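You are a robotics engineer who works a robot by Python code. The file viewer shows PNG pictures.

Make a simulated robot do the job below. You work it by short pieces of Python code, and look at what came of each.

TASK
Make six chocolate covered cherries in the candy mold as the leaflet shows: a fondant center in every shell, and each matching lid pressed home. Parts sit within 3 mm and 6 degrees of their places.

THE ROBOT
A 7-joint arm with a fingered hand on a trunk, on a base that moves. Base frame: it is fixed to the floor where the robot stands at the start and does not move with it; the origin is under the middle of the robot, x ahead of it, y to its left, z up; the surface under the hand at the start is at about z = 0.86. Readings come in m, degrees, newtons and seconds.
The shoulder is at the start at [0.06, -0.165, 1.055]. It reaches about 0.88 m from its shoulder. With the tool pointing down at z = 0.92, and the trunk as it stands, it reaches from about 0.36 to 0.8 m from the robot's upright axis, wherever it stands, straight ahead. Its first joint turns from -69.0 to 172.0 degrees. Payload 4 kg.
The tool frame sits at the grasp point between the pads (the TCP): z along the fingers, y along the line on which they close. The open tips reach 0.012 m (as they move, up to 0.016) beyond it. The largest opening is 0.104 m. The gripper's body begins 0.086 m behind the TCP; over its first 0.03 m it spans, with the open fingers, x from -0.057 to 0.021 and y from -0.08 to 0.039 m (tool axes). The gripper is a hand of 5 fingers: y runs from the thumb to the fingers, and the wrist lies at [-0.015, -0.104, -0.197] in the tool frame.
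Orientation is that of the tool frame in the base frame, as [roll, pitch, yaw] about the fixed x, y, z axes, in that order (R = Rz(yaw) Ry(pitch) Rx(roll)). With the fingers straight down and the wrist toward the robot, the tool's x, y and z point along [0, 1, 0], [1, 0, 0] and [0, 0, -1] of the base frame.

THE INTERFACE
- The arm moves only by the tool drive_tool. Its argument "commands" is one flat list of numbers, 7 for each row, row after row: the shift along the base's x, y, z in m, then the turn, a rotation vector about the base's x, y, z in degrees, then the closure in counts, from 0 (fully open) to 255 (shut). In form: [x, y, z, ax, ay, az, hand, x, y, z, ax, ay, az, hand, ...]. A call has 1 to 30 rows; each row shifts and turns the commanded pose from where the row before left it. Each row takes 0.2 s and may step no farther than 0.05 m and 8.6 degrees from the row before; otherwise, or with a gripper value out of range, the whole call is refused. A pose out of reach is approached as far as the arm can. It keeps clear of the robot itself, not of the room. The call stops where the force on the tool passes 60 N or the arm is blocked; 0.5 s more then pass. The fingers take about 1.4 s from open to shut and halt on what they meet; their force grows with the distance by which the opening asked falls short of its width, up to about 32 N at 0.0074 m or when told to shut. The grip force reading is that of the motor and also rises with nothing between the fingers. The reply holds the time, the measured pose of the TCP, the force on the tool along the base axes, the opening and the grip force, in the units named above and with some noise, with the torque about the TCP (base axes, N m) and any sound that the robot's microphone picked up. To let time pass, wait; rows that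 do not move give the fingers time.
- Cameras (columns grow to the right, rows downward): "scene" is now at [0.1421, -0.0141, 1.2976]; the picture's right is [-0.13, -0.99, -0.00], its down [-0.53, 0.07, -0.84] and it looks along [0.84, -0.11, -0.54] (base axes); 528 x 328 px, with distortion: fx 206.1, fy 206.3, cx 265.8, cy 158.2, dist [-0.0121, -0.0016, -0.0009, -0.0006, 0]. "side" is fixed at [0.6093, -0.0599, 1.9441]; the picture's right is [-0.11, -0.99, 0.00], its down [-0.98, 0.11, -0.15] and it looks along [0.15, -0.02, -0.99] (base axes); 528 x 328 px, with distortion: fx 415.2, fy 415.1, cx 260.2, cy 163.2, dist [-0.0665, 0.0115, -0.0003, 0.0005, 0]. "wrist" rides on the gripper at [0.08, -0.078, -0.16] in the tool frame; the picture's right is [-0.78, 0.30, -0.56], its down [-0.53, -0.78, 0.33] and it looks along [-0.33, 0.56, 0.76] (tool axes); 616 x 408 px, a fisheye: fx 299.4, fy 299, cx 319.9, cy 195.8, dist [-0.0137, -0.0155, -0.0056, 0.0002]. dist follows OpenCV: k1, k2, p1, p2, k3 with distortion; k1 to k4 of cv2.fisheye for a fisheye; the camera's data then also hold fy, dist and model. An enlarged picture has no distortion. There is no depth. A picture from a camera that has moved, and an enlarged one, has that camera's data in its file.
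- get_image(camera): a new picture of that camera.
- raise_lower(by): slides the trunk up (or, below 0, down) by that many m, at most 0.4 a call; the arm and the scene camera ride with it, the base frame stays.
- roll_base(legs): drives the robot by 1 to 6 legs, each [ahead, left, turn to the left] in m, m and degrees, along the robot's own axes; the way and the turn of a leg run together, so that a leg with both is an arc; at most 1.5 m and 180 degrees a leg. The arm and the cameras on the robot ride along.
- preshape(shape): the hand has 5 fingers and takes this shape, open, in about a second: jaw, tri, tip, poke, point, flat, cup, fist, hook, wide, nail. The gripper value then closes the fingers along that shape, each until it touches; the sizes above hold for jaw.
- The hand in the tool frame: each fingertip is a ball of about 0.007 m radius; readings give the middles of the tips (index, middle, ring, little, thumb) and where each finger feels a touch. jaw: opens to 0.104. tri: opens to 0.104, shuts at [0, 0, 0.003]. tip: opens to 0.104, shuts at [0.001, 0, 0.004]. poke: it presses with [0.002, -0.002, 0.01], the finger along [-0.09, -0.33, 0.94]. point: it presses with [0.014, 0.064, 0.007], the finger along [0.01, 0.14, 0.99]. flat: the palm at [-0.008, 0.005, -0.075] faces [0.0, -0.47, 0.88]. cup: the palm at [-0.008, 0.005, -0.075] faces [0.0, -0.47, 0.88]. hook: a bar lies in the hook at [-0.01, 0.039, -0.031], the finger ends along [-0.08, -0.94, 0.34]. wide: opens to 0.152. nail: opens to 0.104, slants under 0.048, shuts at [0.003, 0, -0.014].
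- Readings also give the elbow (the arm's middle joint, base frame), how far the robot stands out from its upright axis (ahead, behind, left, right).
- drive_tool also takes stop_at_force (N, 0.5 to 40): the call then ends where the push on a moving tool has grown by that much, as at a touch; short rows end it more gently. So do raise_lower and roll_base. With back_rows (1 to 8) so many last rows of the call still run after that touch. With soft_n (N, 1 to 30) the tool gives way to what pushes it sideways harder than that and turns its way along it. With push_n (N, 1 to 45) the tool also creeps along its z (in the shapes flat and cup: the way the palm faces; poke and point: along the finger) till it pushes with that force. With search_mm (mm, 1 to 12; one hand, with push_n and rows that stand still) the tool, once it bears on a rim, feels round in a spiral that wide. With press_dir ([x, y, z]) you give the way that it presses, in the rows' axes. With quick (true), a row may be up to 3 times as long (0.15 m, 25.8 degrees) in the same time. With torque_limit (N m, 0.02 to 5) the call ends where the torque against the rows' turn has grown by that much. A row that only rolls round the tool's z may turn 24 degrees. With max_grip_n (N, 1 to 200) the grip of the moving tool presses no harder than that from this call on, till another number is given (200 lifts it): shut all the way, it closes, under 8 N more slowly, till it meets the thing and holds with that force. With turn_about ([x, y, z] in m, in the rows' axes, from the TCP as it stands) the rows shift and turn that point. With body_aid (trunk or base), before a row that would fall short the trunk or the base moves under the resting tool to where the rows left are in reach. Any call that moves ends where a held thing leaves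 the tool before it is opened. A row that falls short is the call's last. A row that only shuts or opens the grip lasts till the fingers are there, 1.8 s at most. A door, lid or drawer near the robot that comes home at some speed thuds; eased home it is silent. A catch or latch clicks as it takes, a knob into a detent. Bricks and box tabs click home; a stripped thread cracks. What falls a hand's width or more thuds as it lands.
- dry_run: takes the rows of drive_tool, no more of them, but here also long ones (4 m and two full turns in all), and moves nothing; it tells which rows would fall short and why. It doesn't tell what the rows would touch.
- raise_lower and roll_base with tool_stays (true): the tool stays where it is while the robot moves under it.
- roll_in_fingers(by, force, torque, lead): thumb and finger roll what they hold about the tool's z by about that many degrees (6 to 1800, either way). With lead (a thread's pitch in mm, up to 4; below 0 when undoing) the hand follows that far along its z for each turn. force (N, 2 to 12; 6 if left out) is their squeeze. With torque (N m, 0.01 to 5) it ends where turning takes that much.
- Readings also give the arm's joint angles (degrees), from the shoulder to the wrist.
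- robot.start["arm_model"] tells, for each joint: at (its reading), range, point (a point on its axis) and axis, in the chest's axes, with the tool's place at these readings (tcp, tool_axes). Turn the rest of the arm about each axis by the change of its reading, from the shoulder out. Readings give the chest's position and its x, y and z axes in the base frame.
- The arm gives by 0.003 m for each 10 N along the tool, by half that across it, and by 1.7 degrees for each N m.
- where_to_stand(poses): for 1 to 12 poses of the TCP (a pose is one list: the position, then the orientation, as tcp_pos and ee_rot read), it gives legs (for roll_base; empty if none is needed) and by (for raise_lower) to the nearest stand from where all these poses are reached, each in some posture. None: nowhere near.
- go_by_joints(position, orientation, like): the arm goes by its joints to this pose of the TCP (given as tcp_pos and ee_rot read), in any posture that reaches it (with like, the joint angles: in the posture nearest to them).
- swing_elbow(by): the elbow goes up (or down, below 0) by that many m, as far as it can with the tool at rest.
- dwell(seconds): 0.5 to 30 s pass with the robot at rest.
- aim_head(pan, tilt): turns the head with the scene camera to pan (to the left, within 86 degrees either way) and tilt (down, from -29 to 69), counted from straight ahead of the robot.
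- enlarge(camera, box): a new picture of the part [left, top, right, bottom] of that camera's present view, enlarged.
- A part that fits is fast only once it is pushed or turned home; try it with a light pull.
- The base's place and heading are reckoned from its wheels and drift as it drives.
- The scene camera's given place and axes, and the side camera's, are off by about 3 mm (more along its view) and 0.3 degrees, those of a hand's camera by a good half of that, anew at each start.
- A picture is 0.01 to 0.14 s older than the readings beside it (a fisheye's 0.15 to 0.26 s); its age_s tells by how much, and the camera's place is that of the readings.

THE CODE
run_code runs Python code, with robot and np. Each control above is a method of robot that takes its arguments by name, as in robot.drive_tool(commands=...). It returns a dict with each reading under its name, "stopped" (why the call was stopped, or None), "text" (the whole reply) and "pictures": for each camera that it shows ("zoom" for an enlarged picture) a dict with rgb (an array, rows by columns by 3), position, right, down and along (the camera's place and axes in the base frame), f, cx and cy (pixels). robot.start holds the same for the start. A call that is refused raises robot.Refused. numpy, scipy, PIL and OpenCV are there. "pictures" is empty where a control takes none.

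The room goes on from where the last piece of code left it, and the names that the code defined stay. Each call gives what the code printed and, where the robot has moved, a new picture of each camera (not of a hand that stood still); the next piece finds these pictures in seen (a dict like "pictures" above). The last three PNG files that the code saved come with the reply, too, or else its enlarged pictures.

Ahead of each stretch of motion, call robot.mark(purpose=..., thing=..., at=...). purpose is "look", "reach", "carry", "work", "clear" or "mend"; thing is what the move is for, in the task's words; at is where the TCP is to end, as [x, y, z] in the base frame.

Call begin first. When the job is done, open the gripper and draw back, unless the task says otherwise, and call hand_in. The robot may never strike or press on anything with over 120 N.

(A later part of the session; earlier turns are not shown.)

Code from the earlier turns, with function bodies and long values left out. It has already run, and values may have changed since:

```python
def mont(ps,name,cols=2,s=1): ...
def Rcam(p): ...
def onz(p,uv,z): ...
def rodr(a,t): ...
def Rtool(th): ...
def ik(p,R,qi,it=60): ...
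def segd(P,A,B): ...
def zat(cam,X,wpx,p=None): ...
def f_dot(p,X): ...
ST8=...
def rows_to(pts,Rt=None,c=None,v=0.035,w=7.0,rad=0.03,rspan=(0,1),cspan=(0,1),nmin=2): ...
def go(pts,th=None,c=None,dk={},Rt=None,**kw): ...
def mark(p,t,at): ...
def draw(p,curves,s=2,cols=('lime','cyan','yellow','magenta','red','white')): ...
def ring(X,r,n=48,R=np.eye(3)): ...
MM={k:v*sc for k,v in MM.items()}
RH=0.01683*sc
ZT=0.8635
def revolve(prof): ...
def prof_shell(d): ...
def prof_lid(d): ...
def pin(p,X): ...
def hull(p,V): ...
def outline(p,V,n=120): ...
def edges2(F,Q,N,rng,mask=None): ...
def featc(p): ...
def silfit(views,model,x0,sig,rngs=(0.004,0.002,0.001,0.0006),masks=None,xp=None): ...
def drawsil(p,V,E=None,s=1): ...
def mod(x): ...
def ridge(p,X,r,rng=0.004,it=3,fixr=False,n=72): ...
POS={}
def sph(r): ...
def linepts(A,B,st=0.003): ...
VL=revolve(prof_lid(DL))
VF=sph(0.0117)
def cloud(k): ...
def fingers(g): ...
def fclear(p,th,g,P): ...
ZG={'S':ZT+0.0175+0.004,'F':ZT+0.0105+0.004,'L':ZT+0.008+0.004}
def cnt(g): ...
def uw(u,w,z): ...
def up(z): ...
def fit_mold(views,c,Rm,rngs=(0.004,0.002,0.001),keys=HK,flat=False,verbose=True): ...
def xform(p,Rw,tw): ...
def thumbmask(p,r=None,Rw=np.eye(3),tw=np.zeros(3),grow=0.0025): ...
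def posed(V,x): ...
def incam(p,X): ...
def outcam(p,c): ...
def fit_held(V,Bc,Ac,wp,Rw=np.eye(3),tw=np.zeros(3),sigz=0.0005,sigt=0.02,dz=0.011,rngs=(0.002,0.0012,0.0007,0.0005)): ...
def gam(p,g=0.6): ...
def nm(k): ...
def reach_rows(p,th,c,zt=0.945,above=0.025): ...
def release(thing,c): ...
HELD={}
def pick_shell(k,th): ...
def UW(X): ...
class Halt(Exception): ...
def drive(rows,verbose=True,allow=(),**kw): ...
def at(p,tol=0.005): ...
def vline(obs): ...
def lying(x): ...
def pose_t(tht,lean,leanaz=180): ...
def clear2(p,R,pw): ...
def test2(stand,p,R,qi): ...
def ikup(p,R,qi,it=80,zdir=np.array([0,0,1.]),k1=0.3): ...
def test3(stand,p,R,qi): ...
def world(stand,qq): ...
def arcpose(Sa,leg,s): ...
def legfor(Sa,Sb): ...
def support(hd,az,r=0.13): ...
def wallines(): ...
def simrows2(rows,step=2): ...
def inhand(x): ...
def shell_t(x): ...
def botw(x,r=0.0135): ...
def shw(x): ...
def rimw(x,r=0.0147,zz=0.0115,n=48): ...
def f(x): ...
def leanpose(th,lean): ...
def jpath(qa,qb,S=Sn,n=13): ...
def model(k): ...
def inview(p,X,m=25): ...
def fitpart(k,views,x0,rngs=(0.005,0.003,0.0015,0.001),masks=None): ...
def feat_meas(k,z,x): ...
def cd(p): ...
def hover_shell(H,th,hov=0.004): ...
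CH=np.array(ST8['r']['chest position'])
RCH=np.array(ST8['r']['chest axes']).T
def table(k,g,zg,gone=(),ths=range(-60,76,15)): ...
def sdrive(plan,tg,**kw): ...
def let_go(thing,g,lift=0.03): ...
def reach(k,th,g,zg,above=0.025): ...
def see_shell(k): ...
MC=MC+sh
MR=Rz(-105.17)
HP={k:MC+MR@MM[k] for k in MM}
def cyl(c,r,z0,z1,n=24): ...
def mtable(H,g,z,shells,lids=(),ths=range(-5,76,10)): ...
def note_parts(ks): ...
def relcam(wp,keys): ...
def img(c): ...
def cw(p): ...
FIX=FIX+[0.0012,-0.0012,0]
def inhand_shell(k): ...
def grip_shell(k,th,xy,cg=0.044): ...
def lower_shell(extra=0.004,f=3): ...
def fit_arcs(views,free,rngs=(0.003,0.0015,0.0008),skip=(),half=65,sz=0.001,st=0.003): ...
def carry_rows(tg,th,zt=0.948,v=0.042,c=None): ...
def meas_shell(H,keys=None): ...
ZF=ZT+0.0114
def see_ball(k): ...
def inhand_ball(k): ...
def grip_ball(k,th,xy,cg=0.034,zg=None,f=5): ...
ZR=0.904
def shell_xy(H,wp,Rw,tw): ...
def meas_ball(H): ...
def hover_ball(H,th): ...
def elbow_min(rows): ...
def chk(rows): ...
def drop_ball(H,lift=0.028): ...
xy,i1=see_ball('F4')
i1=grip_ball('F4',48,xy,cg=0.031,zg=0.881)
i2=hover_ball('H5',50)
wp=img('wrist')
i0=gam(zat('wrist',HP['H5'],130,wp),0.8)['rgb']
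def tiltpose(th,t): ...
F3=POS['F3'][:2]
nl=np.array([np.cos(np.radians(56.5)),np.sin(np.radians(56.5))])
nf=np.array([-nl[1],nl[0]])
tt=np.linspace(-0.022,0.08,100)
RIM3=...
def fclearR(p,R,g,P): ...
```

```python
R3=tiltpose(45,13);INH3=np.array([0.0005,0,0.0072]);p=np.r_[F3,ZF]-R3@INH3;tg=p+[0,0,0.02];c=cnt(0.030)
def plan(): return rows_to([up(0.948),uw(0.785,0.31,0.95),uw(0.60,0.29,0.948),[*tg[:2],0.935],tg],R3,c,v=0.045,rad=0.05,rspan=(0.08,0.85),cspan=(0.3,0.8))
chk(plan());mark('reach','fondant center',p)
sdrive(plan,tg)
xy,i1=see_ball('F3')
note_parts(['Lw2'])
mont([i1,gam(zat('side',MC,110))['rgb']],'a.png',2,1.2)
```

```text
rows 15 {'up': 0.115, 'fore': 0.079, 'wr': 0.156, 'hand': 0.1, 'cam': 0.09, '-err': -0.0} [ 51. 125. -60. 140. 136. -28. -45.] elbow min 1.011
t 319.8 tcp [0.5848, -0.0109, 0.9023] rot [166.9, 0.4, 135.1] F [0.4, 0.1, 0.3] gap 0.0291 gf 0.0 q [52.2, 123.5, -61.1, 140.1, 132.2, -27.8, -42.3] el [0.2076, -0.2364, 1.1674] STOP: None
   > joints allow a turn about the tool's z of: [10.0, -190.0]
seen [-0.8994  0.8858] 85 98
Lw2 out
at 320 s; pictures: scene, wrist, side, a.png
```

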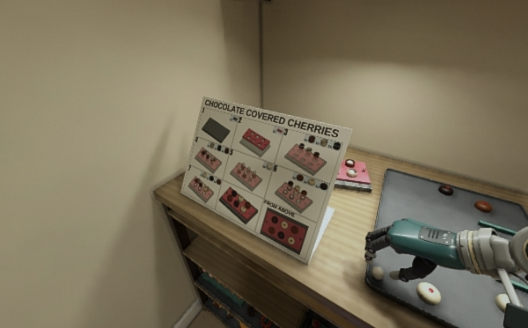

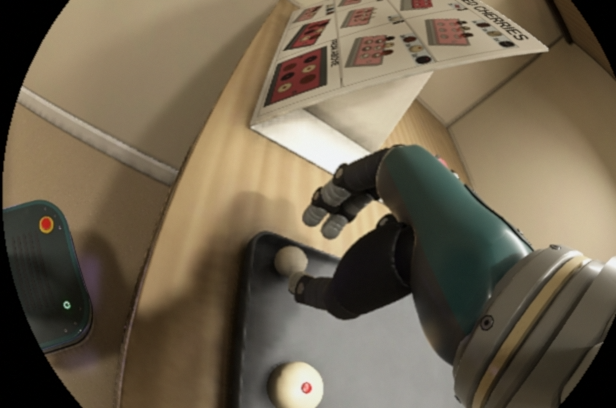

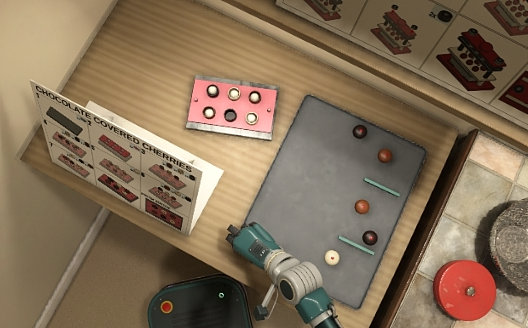

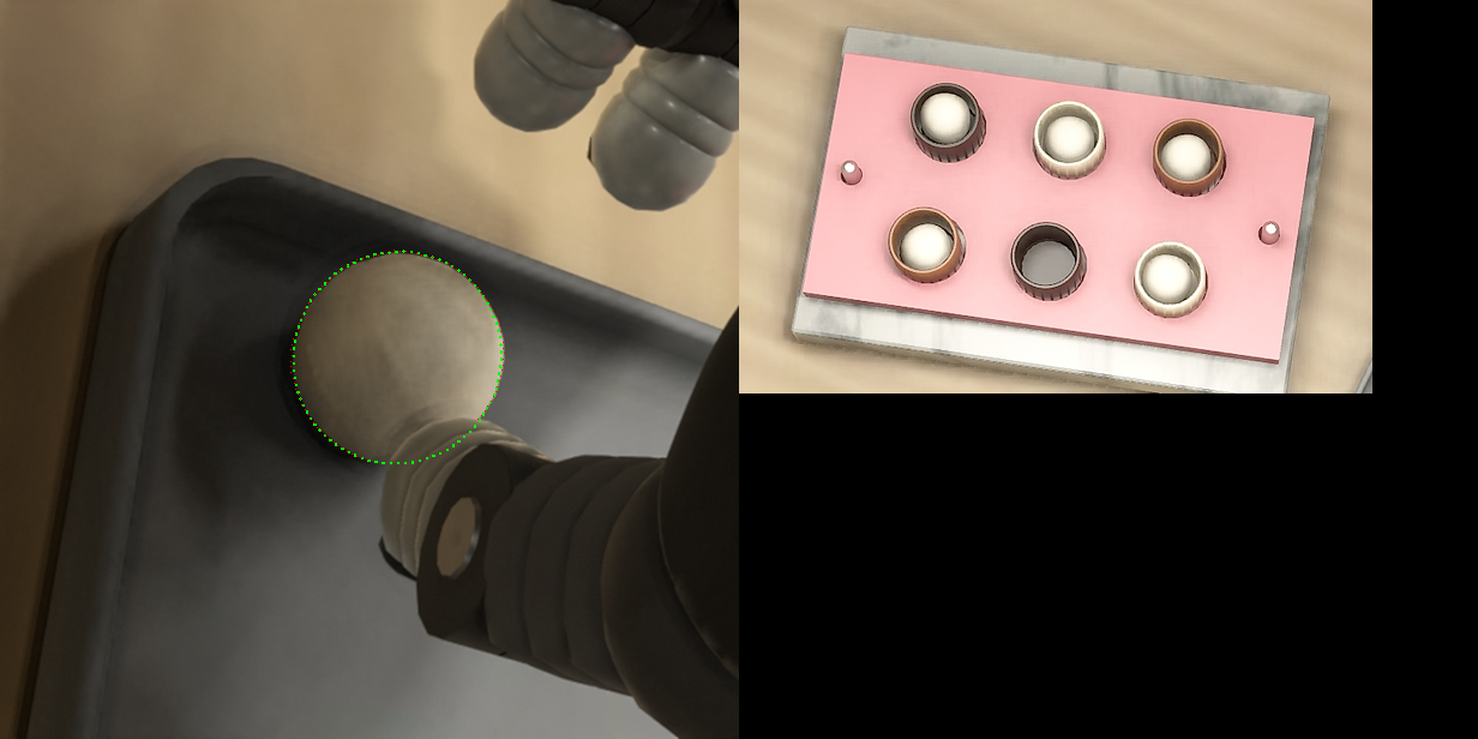

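```python
g=np.r_[xy,ZF]-R3@INH3
r=go([g],Rt=R3,c=c,v=0.008,dk=dict(stop_at_force=2));at(g,0.004)
r=drive([[0,0,0,0,0,0,255]]*3,max_grip_n=5)
def inhand_ball(k,guess=np.array([0.001,0,0.005])):
    wp=img('wrist');g=ST8['tcp'];z=cw(zat('wrist',g,110,wp));B=np.r_[(ST8['tcp']+ST8['R']@guess)[:2],ZF]
    x,inf=silfit([z],lambda x:[VF+[x[0],x[1],ZF]],B[:2],[.003,.003],rngs=(0.003,0.0015,0.0008),masks=[thumbmask(z)]);B[:2]=x
    HELD.update(k=k,Bc=incam(z,B),inh=(B-ST8['tcp'])@ST8['R']);print('in hand',HELD['inh']*1e3,inf['inl'],inf['n'])
    return drawsil(gam(z,0.7),VF+B,inf['E'][0],1)
i1=inhand_ball('F3',INH3);mont([i1,gam(zat('scene',g,45))['rgb']],'a.png',2,1.3)
```

```text
t 321.7 tcp [0.5845, -0.0094, 0.8812] rot [167.3, -0.1, 135.2] F [0.3, 0.9, 0.2] gap 0.0323 gf 0.1 q [50.5, 122.0, -64.2, 140.3, 129.8, -24.7, -42.9] el [0.2169, -0.2414, 1.1651] STOP: stopped in row 4: the force on the tool changed by as much as was asked; the commanded pose now lies on the row's line, as far along as the tool got
   > joints allow a turn about the tool's z of: [10.0, -190.0]
   > stopped in row 4: the force on the tool changed by as much as was asked; the commanded pose now lies on the row's line, as far along as the tool got
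t 323.4 tcp [0.5847, -0.008, 0.8826] rot [167.2, -0.1, 135.1] F [1.1, 0.3, 2.2] gap 0.0137 gf 4.9 q [50.5, 122.0, -64.0, 140.3, 129.8, -24.8, -42.8] el [0.2169, -0.2414, 1.1651] STOP: None
   > mean force: [-0.05, 0.04, 1.04]
   > touch: [[0.0094, 0.0098, 0.0079], [-0.0062, 0.0088, 0.0049], -, -, [0.0008, -0.0109, 0.0042]]
   > joints allow a turn about the tool's z of: [10.0, -190.0]
in hand [ 0.5316 -0.286   8.2001] 72 92
at 323 s; pictures: scene, wrist, side, a.png
```

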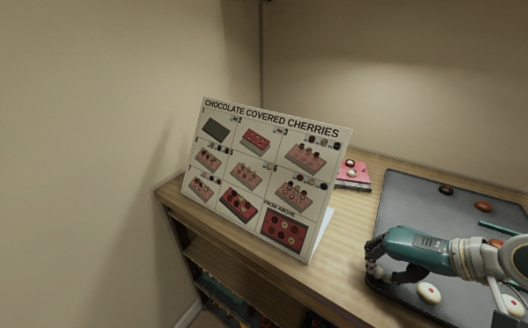

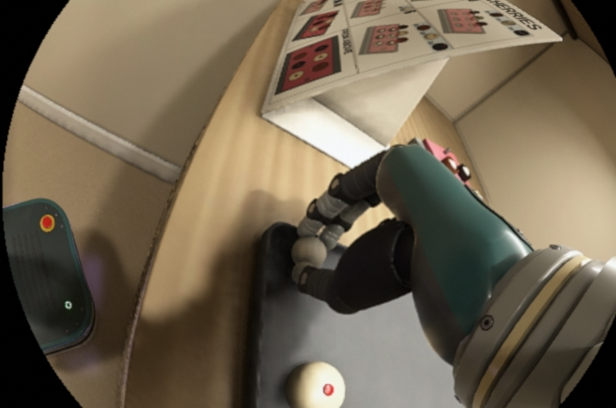

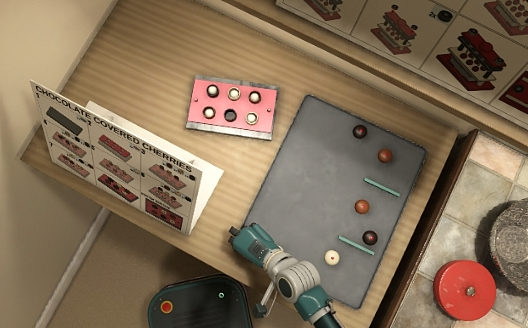

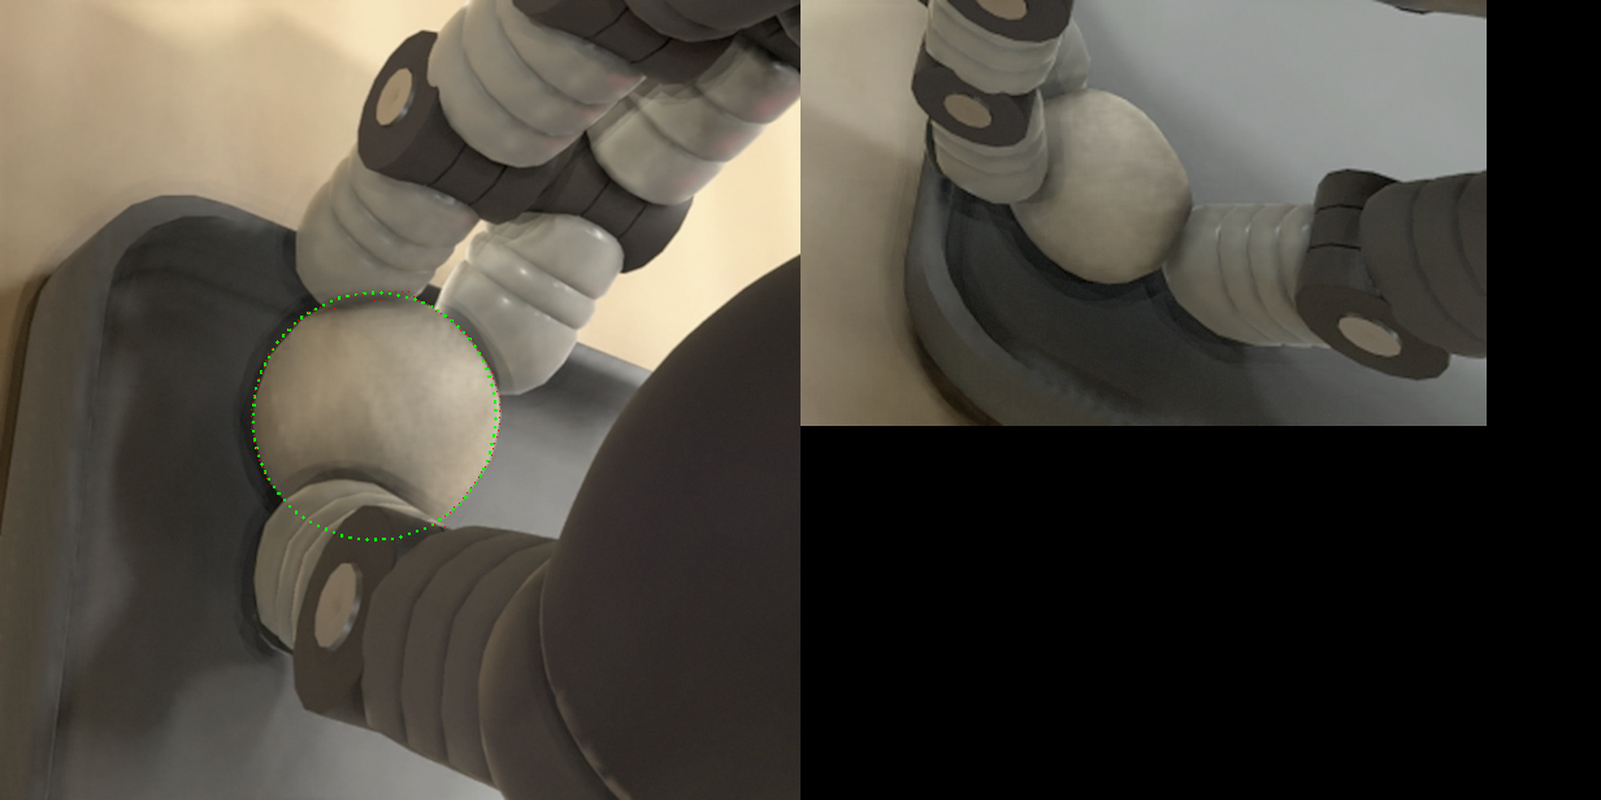

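```python
mark('carry','fondant center',np.r_[HP['H4'][:2],0.916])
r=drive([[0,0,0.004,0,0,0,255],[0,0,0.008,0,0,0,255]])
wp=img('wrist');pc=cw(wp);B=outcam(pc,HELD['Bc']);z=cw(zat('wrist',B,110,wp))
x,inf=silfit([z],lambda x:[VF+x],B,[.003,.003,.003],rngs=(0.003,0.0012,0.0007),masks=[thumbmask(z)]);print((x-B)@ST8['R']*1e3,inf['inl'],inf['n'])
mont([drawsil(gam(z,0.7),VF+x,inf['E'][0],1)],'a.png',1,1)
```

```text
t 324.2 tcp [0.584, -0.0093, 0.8941] rot [167.3, 0.1, 135.2] F [0.3, -0.1, 0.4] gap 0.0137 gf 5.2 q [51.5, 122.9, -62.1, 140.4, 130.9, -26.8, -41.8] el [0.2107, -0.2385, 1.166] STOP: None
   > touch: [[0.0059, 0.009, 0.005], [-0.0055, 0.0097, 0.0048], -, -, [0.0017, -0.011, 0.0034]]
   > joints allow a turn about the tool's z of: [10.0, -190.0]
[ 0.0735 -0.2361 -0.2895] 74 95
at 324 s; pictures: scene, wrist, side, a.png
```

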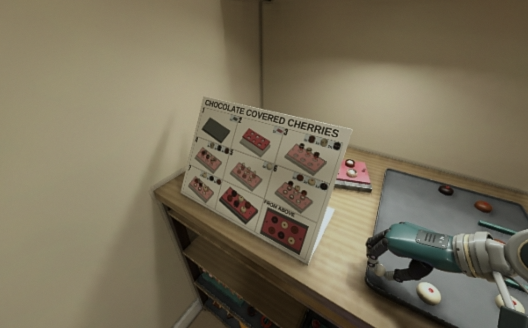

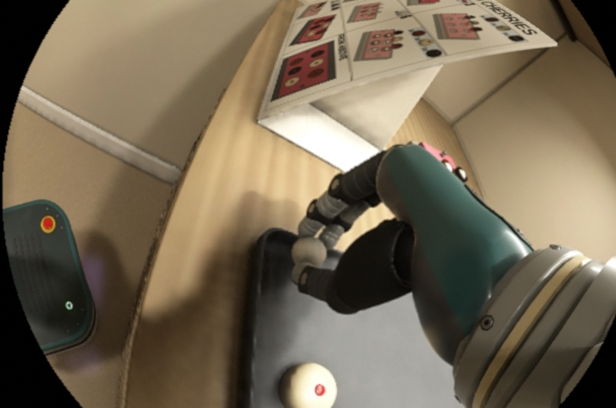

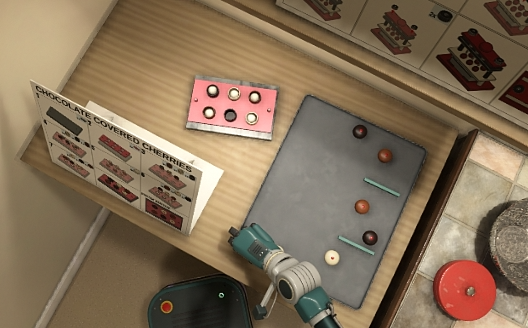

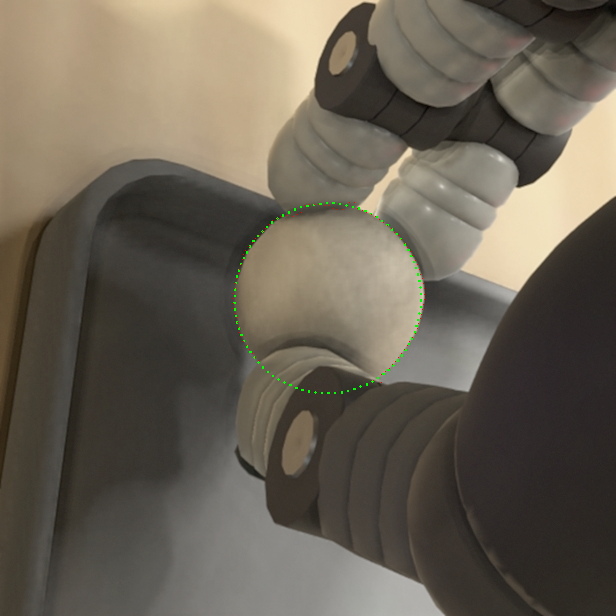

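```python
POS.pop('F3')
MC=MC+[-0.001,-0.0003,0];HP={k:MC+MR@MM[k] for k in MM}
i2=hover_ball('H4',40)
mont([i2],'a.png',1,1.1)
```

```text
rows 18 {'up': 0.188, 'fore': 0.103, 'wr': 0.107, 'hand': 0.097, 'cam': 0.043, '-err': -0.0} [ 67.  46. -32.  72.  73. -86. -22.] elbow min 0.971
t 329.0 tcp [0.9091, -0.0131, 0.9253] rot [179.9, -0.2, 129.9] F [0.8, -0.6, -0.5] gap 0.0138 gf 4.9 q [67.5, 47.7, -35.8, 73.2, 75.7, -84.4, -20.6] el [0.5585, -0.1529, 0.9776] STOP: None
   > touch: [[0.0061, 0.0076, 0.0046], [-0.0076, 0.0089, 0.0053], -, -, [0.0003, -0.0113, 0.0048]]
   > joints allow a turn about the tool's z of: [160.0, -60.0]
arcs [-0.14  0.46  0.62] [-0.02 -0.02  0.08] 85 101 {'H1': (15, -0.04), 'H2': (16, 0.02), 'H3': (11, -0.02), 'H4': (19, -0.01), 'H5': (21, 0.0), 'H6': (19, 0.04)}
cam shift at tcp [ 0.1588 -0.4332 -0.6096]
moved [ 0.0766 -0.5004  0.1351] 77 92 err mm [ 0.3414 -0.0917] centre over rim 12.662415211382228 tcp z 0.9247194059865433
at 329 s; pictures: scene, wrist, side, a.png
```

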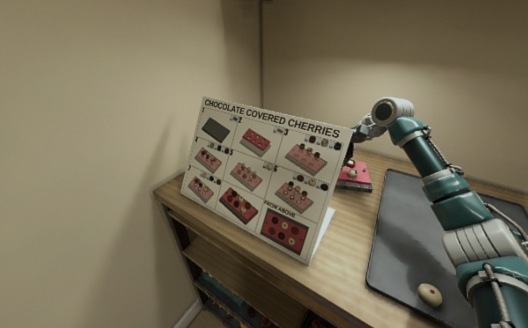

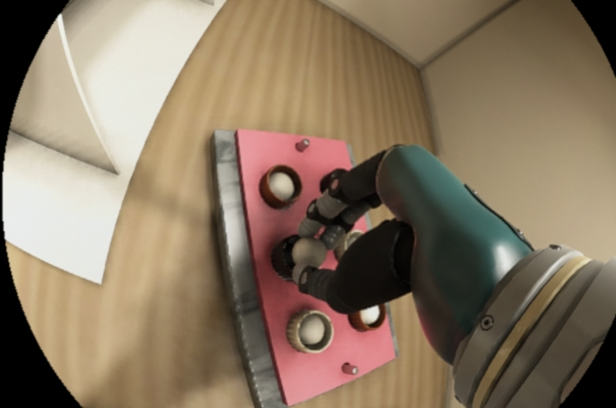

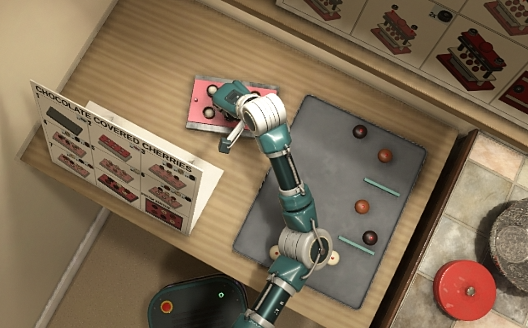

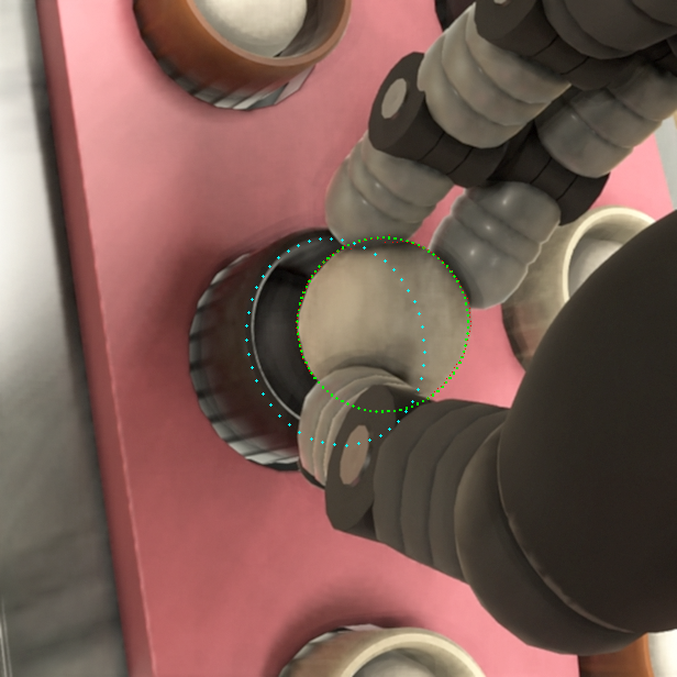

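```python
HELD['err']=HELD['err']+[0.0006,0]
drop_ball('H4')
wp=img('wrist');i0=gam(zat('wrist',HP['H4'],130,wp),0.8)['rgb'];mont([i0],'a.png',1,1)
def fingers(g):
    y=g/2+0.0065;yt=-(g/2+0.0085)
    return [((.0087,y,.004),(.0087,y+.003,-.012),.0078),((.0087,y+.003,-.012),(.0087,y+.004,-.036),.009),((-.0087,y,.004),(-.0087,y+.013,-.006),.0082),((-.0087,y+.013,-.006),(-.0087,y+.021,-.031),.009),
      ((0,yt,.003),(0,yt-.018,-.013),.009),((0,yt-.018,-.013),(0,yt-.035,-.045),.011)]
for k in ['Ld1','Ld2','Lw1','Lw2','Lm1','Lm2']: table(k,0.047,0.8762,ths=range(-30,76,10))
ALL=['H1','H2','H3','H4','H5','H6'];seq=['H5','H3','H1','H6','H4','H2']
for i,H in enumerate(seq): mtable(H,0.044,0.911,ALL,seq[:i])
prof=np.unique(np.c_[np.hypot(VL[:,0],VL[:,1]),VL[:,2]].round(4),axis=0);print(prof[np.argsort(prof[:,1])]*1e3)
```

```text
t 329.8 tcp [0.9104, -0.0134, 0.9151] rot [179.9, -0.2, 129.9] F [0.1, -0.1, 0.4] gap 0.0138 gf 5.1 q [66.5, 47.8, -35.7, 73.3, 75.6, -83.5, -20.9] el [0.5544, -0.1537, 0.9709] STOP: None
   > touch: [[0.0058, 0.0087, 0.0062], [-0.0077, 0.0098, 0.0068], -, -, [0.0001, -0.0106, 0.004]]
   > joints allow a turn about the tool's z of: [170.0, -60.0]
arcs [ 0.82  0.13 -1.04] [-0.01  0.01  0.04] 73 98 {'H1': (14, -0.0), 'H2': (19, -0.01), 'H3': (12, 0.0), 'H4': (18, -0.06), 'H5': (16, -0.0), 'H6': (19, -0.0)}
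cam shift at tcp [-0.8205 -0.1161  1.038 ]
moved [ 0.0261 -0.5284  0.2623] 74 92 err mm [-0.0947  0.2566] centre over rim 4.739081658642452 tcp z 0.9166170790934416
asked [ 0.9414 -0.0917 -8.4194] got [ 0.4361 -0.3483 -7.9233]
t 332.0 tcp [0.9112, -0.014, 0.9441] rot [179.9, -0.2, 129.9] F [-0.7, 0.8, 0.0] gap 0.0309 gf 0.1 q [70.1, 47.0, -35.6, 72.0, 75.5, -86.6, -20.6] el [0.5616, -0.1491, 0.9871] STOP: None
   > joints allow a turn about the tool's z of: [160.0, -50.0]
Ld1 -30:-5/80 -20:-5/78 -10:-5/74 0:-4/69 10:-3/66 20:-0/65 30:4/65 40:8/65! 50:14/67! 60:19/62! 70:20/50!
Ld2 -30:-8/300 -20:-7/300 -10:-7/300 0:-8/300 10:-3/300 20:3/300 30:2/300 40:0/300 50:-1/299 60:-1/281 70:-0/263
Lw1 -30:2/251 -20:2/270 -10:2/291 0:6/300 10:12/300 20:20/300 30:26/300 40:31/300 50:37/300 60:41/300 70:33/300
Lw2 -30:-4/154! -20:-3/174! -10:-2/185! 0:0/184! 10:3/183! 20:7/181 30:12/179 40:18/176 50:25/174 60:20/171 70:15/169
Lm1 -30:17/107 -20:17/106 -10:17/101 0:19/97 10:22/94 20:27/93 30:25/93 40:22/93! 50:21/94! 60:23/89! 70:26/77!
Lm2 -30:12/257 -20:11/255 -10:12/250 0:9/246 10:9/243 20:11/242 30:16/242 40:23/242 50:30/238 60:37/220 70:38/202
H5 -5:2/45 5:5/56 15:10/67 25:15/72 35:13/79 45:8/86 55:4/79 65:1/54 75:0/17!
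H3 -5:2/75 5:5/86 15:10/86 25:8/90 35:4/97 45:1/107 55:-1/114 65:-2/88 75:-6/51!
H1 -5:2/107 5:5/104 15:10/104 25:8/108 35:4/119 45:1/123 55:-1/109 65:-2/91 75:-6/85!
H6 -5:-6/14 5:-6/21 15:-2/21 25:3/25 35:9/32 45:6/41 55:4/52 65:1/67 75:0/84
H4 -5:-6/33 5:-6/38 15:-2/38 25:3/41 35:4/47 45:1/59 55:-1/76 65:-2/95 75:-6/115
H2 -5:-6/57 5:-6/54 15:-2/55 25:3/64 35:4/79 45:1/97 55:-1/117 65:-2/138 75:-6/129
[[18.4  0. ]
 [18.9  0.5]
 [18.9  7. ]
 [18.8  9.2]
 [18.3 10.7]
 [17.6 12.1]
 [16.6 13.3]
 [15.3 14.4]
 [13.7 15.3]
 [11.9 16. ]
 [ 9.8 16.6]
 [ 7.4 17.1]
 [ 4.7 17.4]
 [ 1.3 17.5]]
at 332 s; pictures: scene, wrist, side, a.png
```

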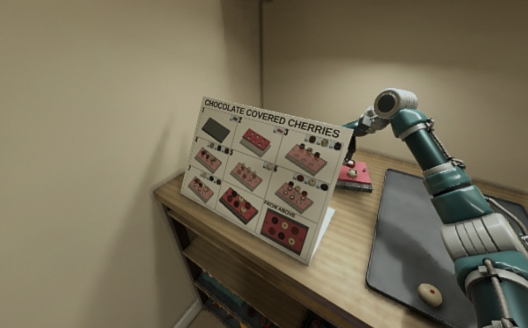

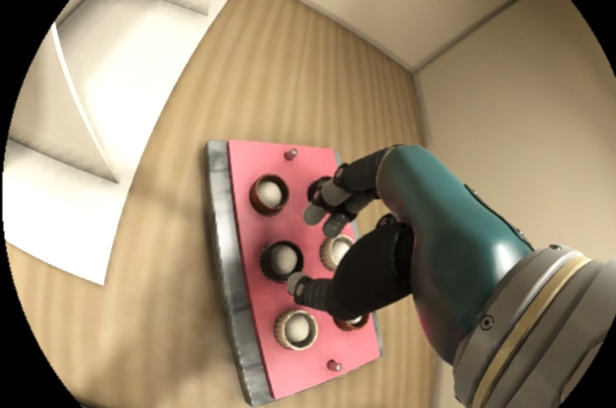

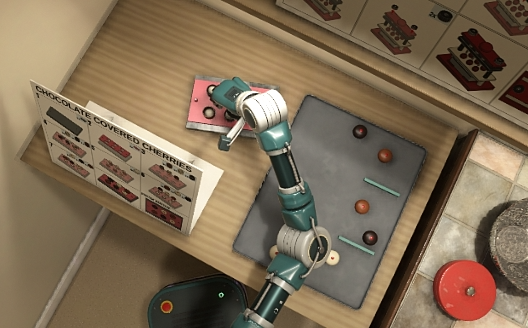

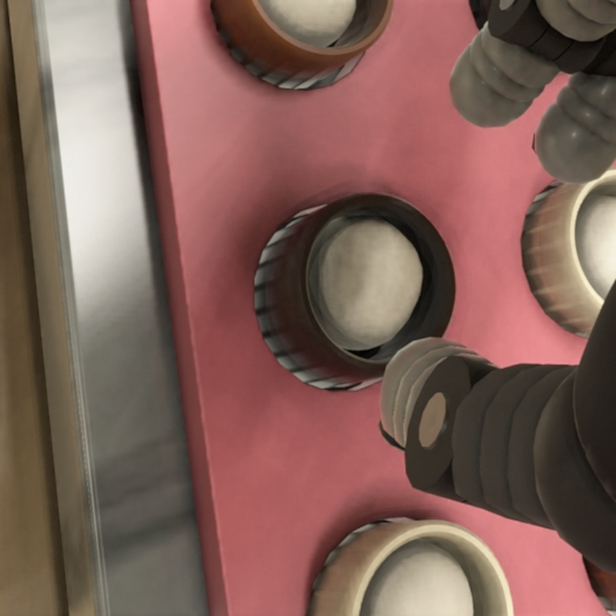

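```python
ZG['L']=0.8765
def fit_lid(z,xy,mask=None,rngs=(0.004,0.002,0.001,0.0006)):
    o=f_dot(z,np.r_[xy[:2],ZT+0.0173]);x0=o['X'][:2] if o and o['inl']>0.5 else np.array(xy[:2])
    x,inf=silfit([z],lambda x:[VL+[x[0],x[1],ZT]],x0,[.002,.002],rngs=rngs[1:],masks=[mask])
    print('dot',(x0-xy[:2])*1e3,o and (round(o['inl'],2),round(o['r']*1e3,2)),'sil-dot',(x-x0)*1e3,inf['inl'],inf['n'])
    return x0,x,inf
def see_lid(k):
    p=np.r_[POS[k][:2],0.872];wp=img('wrist');z=cw(zat('wrist',p,140,wp));x0,x,inf=fit_lid(z,p,thumbmask(z))
    HELD['zsee']=z
    return x0,drawsil(gam(z,0.6),VL+np.r_[x0,ZT],inf['E'][0],1)
reach('Ld1',30,0.047,ZG['L'],above=0.024)
xy,i1=see_lid('Ld1')
i1=draw(dict(HELD['zsee'],rgb=i1),[FIX],1,cols=('yellow',))
ZS=[cd(zat('side',(HP[a]+HP[b])/2,62)) for a,b in(('H5','H6'),('H3','H4'),('H1','H2'))]
ZSM=cd(zat('side',MC,100))
mont([i1,gam(ZSM,0.9)['rgb']],'a.png',2,1.5)
```

```text
rows 11 {'up': 0.196, 'fore': 0.113, 'wr': 0.118, 'hand': 0.126, 'cam': 0.05, '-err': -0.0} [ 79.  61. -31.  26.  76. -89. -65.] elbow min 0.986
t 335.7 tcp [0.8336, -0.3504, 0.8999] rot [179.8, 0.2, 120.0] F [0.0, -0.3, 0.2] gap 0.0427 gf 0.1 q [77.1, 61.0, -28.0, 27.8, 74.6, -89.3, -63.9] el [0.506, -0.2077, 1.0291] STOP: None
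   > joints allow a turn about the tool's z of: [150.0, 0.0]
dot [-2.4609  0.5299] (1.0, np.float64(4.0)) sil-dot [-0.4236 -0.2966] 71 104
at 336 s; pictures: scene, wrist, side, a.png
```

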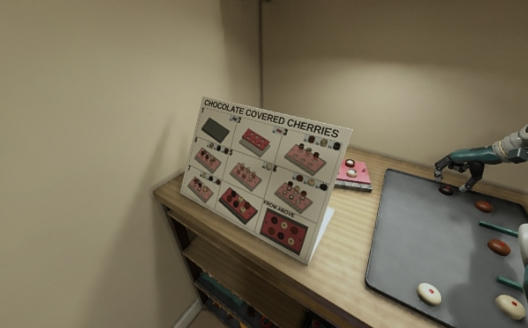

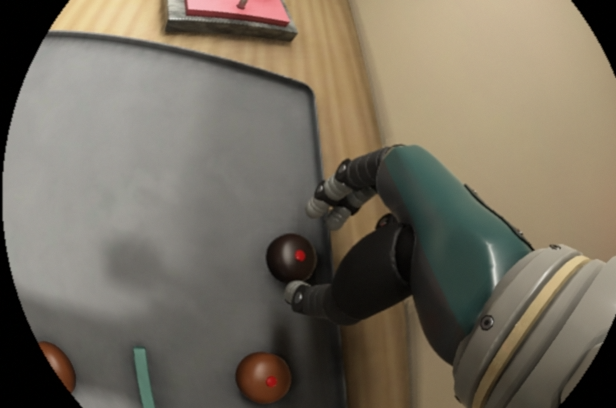

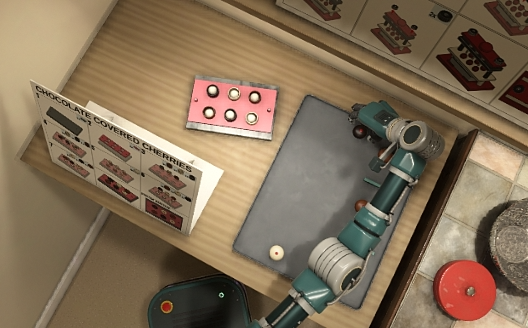

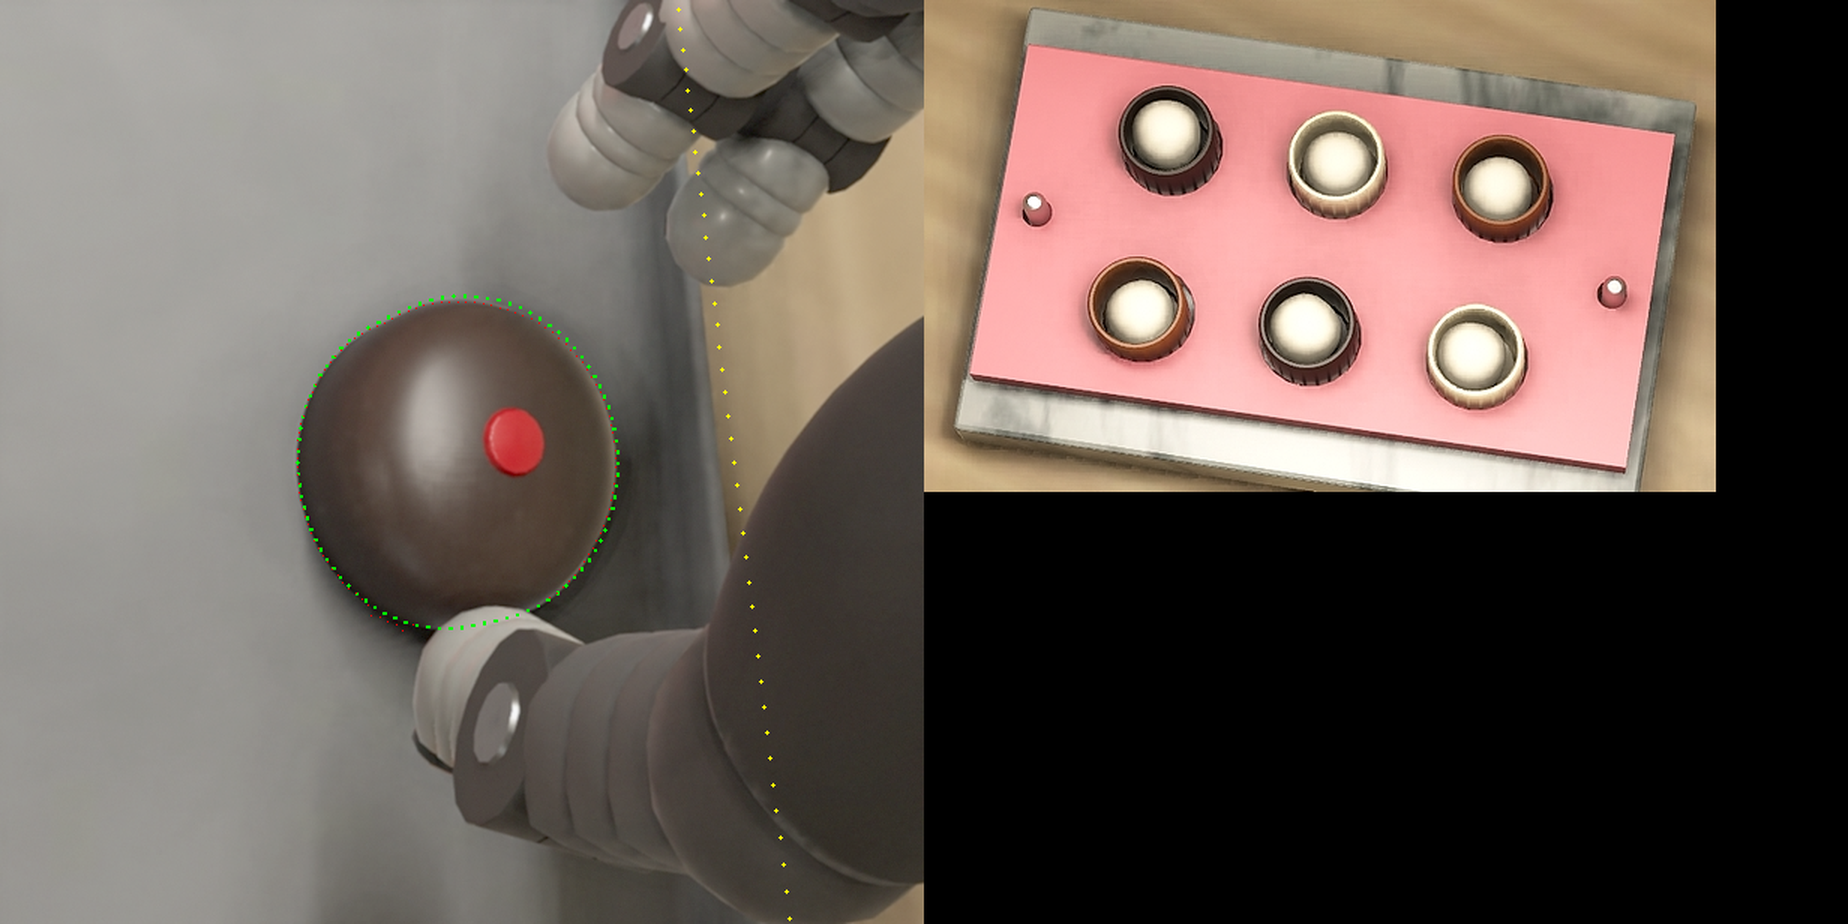

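```python
def survey(views,report=True):
    c_,R_=fit_arcs(views,[],sz=0.0003,st=0.001,rngs=(0.002,0.001,0.0006));Rw=MR@R_.T;tw=MC-Rw@c_
    return [xform(v,Rw,tw) for v in views]
ZS2=survey(ZS);SO={}
for v,ks in zip(ZS2,(('H5','H6'),('H3','H4'),('H1','H2'))):
    for H in ks:
        o=ridge(v,np.r_[HP[H][:2],ZR],0.0147,0.002,fixr=False);SO[H]=o['X'][:2]-HP[H][:2]
        x,inf=silfit([v],lambda x:[VF+[x[0],x[1],0.8945]],HP[H][:2],[.003,.003],rngs=(0.002,0.001,0.0006))
        print(H,'shell',(SO[H]*1e3).round(2),round(o['r']*1e3,2),round(o['inl'],2),'ball',((x-HP[H][:2])*1e3).round(2),inf['inl'])
z=HELD['zsee'];A=onz(z,(690/1.5,420/1.5),0.873);print('rim dist',(A[:2]-xy)@np.array([np.cos(np.radians(-33.5)),np.sin(np.radians(-33.5))]))
def inhand_lid(k):
    wp=img('wrist');g=ST8['tcp'];z=cw(zat('wrist',g,140,wp));B=np.r_[(ST8['tcp']+ST8['R']@np.array([0.001,0.0,0]))[:2],ZT]
    x0,x,inf=fit_lid(z,B,thumbmask(z));B[:2]=x0
    HELD.update(k=k,Bc=incam(z,B),Ac=Rcam(z).T@np.array([0,0,1.]),inh=(B-ST8['tcp'])@ST8['R'],zpick=z,Bpick=B.copy());print('in hand',HELD['inh']*1e3)
    return drawsil(gam(z,0.6),VL+B,inf['E'][0],1)
def grip_lid(k,th,xy,cg=0.047,f=9):
    g=np.r_[xy[:2],ZG['L']]-Rtool(th)@np.array([0.0005,0.0005,0])
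    go([g],th=th,c=cnt(cg),v=0.011,cspan=(0,0.5));at(g,0.005)
    r=drive([[0,0,0,0,0,0,255]]*3,max_grip_n=f)
    assert 0.027<r['finger_gap']<0.040,'grip'
    return inhand_lid(k)
i1=grip_lid('Ld1',30,xy);mont([i1],'a.png',1,1.5)
```

```text
arcs [ 0.3  -0.02 -0.03] [-0.    0.   -0.05] 229 239 {'H1': (38, -0.02), 'H2': (26, 0.07), 'H3': (57, 0.07), 'H4': (44, 0.02), 'H5': (38, 0.09), 'H6': (36, -0.03)}
H5 shell [0.98 0.43] 14.5 1.0 ball [1.35 0.34] 34
H6 shell [-0.38  0.95] 14.6 1.0 ball [-2.01  0.38] 75
H3 shell [ 0.48 -0.29] 14.59 1.0 ball [-0.22 -0.26] 71
H4 shell [0.87 0.04] 14.58 1.0 ball [0.43 1.28] 38
H1 shell [0.3  0.61] 14.58 1.0 ball [-0.34  1.67] 66
H2 shell [-0.13  0.33] 14.55 0.96 ball [0.25 1.47] 44
rim dist 0.030762648241351737
t 337.0 tcp [0.8328, -0.352, 0.8775] rot [-179.7, -0.2, 119.8] F [0.5, 0.2, 0.3] gap 0.0427 gf 0.0 q [73.9, 60.9, -26.9, 27.5, 75.6, -87.8, -64.8] el [0.5077, -0.2064, 1.0226] STOP: None
   > joints allow a turn about the tool's z of: [150.0, 0.0]
t 338.5 tcp [0.8325, -0.3521, 0.8778] rot [-179.6, -0.1, 120.1] F [0.0, -0.6, 1.0] gap 0.0309 gf 8.6 q [73.9, 60.9, -26.9, 27.6, 75.6, -87.9, -64.8] el [0.5077, -0.2064, 1.0226] STOP: None
   > mean force: [-0.12, -0.03, 0.25]
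   > touch: [[0.0073, 0.0169, 0.004], [-0.0071, 0.0154, 0.0041], -, -, [-0.0001, -0.0189, 0.0051]]
   > joints allow a turn about the tool's z of: [150.0, 0.0]
dot [-0.0234 -0.5743] (1.0, np.float64(4.08)) sil-dot [-0.0872  0.1084] 77 102
in hand [ 0.4898 -0.208  14.3627]
at 339 s; pictures: scene, wrist, side, a.png
```

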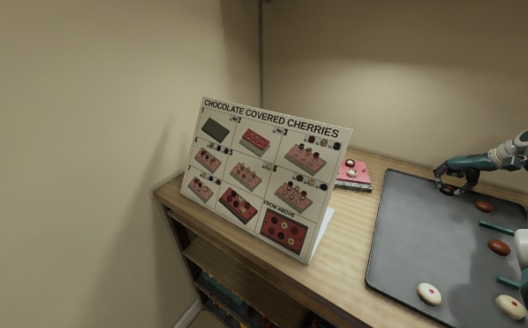

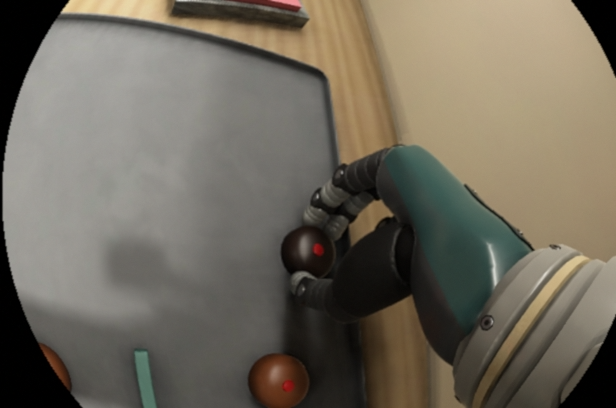

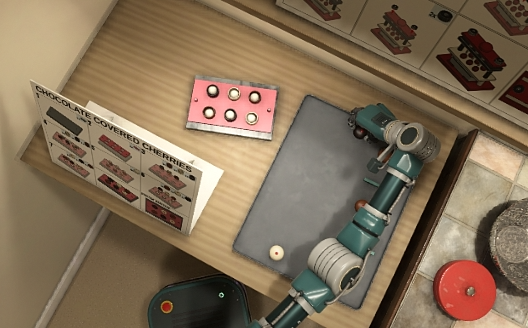

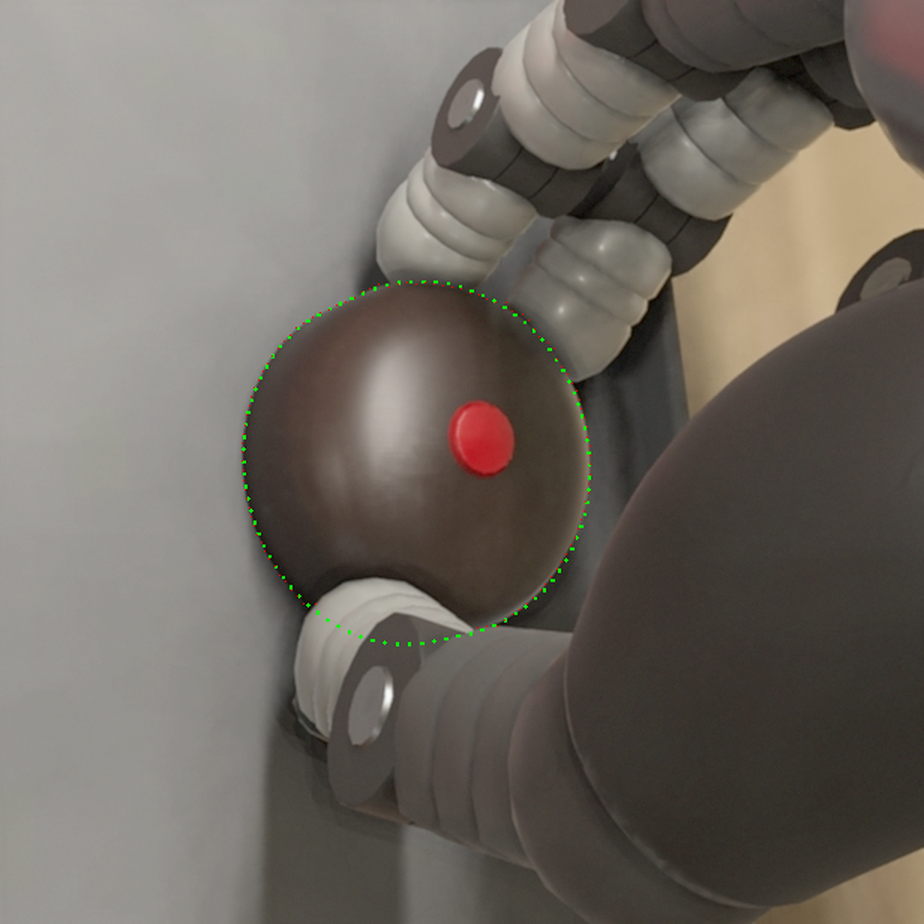

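```python
z=HELD['zpick'];B=HELD['Bpick']
def dotV(r_,zc,t=0.0004): return np.vstack([ring([0,0,zc-t],r_,32),ring([0,0,zc+t],r_,32)])
x,inf=silfit([z,z],lambda x:[VL+[x[0],x[1],ZT],dotV(x[2],x[3],x[4])+[x[0],x[1],ZT]],[*B[:2],0.004,0.0173,0.0004],[.002,.002,.001,.001,.0005],rngs=(0.001,0.0006,0.0004),masks=[thumbmask(z),None])
print((x[:2]-B[:2])*1e3,x[2:]*1e3,inf['inl'],inf['n']);VD=dotV(*x[2:])
SPOS={H:np.r_[HP[H][:2]+SO[H],ZR] for H in SO}
def meas_lid(H,sigz=0.0006,sigt=0.02,rngs=(0.002,0.001,0.0006,0.0004),skip=()):
    wp=img('wrist');Rw,tw=relcam(wp,[]);pc=cw(wp)
    zs=xform(cw(zat('wrist',outcam(pc,HELD['Bc']),135,wp)),Rw,tw);B=outcam(zs,HELD['Bc']);A=Rcam(zs)@HELD['Ac']
    x,inf=silfit([zs,zs],lambda x:[posed(VL,x),posed(VD,x)],[*B,-A[1],A[0]],[.003,.003,sigz,sigt,sigt],rngs=rngs,masks=[thumbmask(zs,None,Rw,tw),None])
    HELD['err']=SPOS[H][:2]-x[:2];HELD['x']=x;HELD['tz']=(Rw@ST8['tcp']+tw)[2];HELD['zs']=zs
    print('lid moved in hand',((x[:3]-B)*1e3).round(2),'tilt',np.degrees(x[3:]).round(2),inf['inl'],inf['n'],'ERR mm',(HELD['err']*1e3).round(2),'over rim',round((x[2]-ZR)*1e3,2),'tcp z',round(HELD['tz'],4))
    q=dict(gam(zs,0.6));q['rgb']=drawsil(q,[posed(VL,x),posed(VD,x)],inf['E'][0],1)
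    return draw(q,[ring(SPOS[H],0.0156),ring(HP[H],RH)],1,cols=('yellow','cyan'))
def hover_lid(H,th,hov=0.004):
    tg=SPOS[H]+[-0.0005,0,hov]-Rtool(th)@HELD['inh'];rows=carry_rows(tg,th,zt=0.953);chk(rows)
    mark('carry',nm(HELD['k']),tg-[0,0,hov+0.004]);drive(rows);at(tg)
    return meas_lid(H)
print(nm('Ld1'))
POS.pop('Ld1')
i2=hover_lid('H5',32);mont([i2],'a.png',1,1.6)
```

```text
[-0.1157  0.055 ] [ 3.8518 17.5364  0.4464] 203 222
dark lid
rows 17 {'up': 0.119, 'fore': 0.069, 'wr': 0.122, 'hand': 0.132, 'cam': 0.07, '-err': -0.0} [ 75.  34. -37.  56.  63. -81. -18.] elbow min 0.991
t 343.1 tcp [0.9801, 0.0253, 0.9234] rot [180.0, 0.0, 121.9] F [-0.7, -0.5, 1.2] gap 0.0307 gf 8.6 q [75.7, 35.4, -40.1, 56.3, 65.6, -79.8, -17.4] el [0.6064, -0.0899, 0.9973] STOP: None
   > touch: [[0.0063, 0.0165, 0.0038], [-0.0071, 0.016, 0.003], -, -, [-0.0002, -0.0188, 0.0052]]
   > joints allow a turn about the tool's z of: [120.0, -30.0]
arcs [ 1.24 -1.86  0.23] [ 0.01 -0.    0.06] 85 100 {'H1': (19, 0.02), 'H2': (4, 0.13), 'H3': (21, 0.01), 'H4': (19, -0.05), 'H5': (18, -0.01), 'H6': (19, 0.07)}
cam shift at tcp [-1.1874  1.8147 -0.2345]
lid moved in hand [-0.29 -0.02  0.09] tilt [ 1.26 -1.8 ] 187 220 ERR mm [ 1.63 -0.79] over rim 4.3 tcp z 0.9223
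at 343 s; pictures: scene, wrist, side, a.png
```

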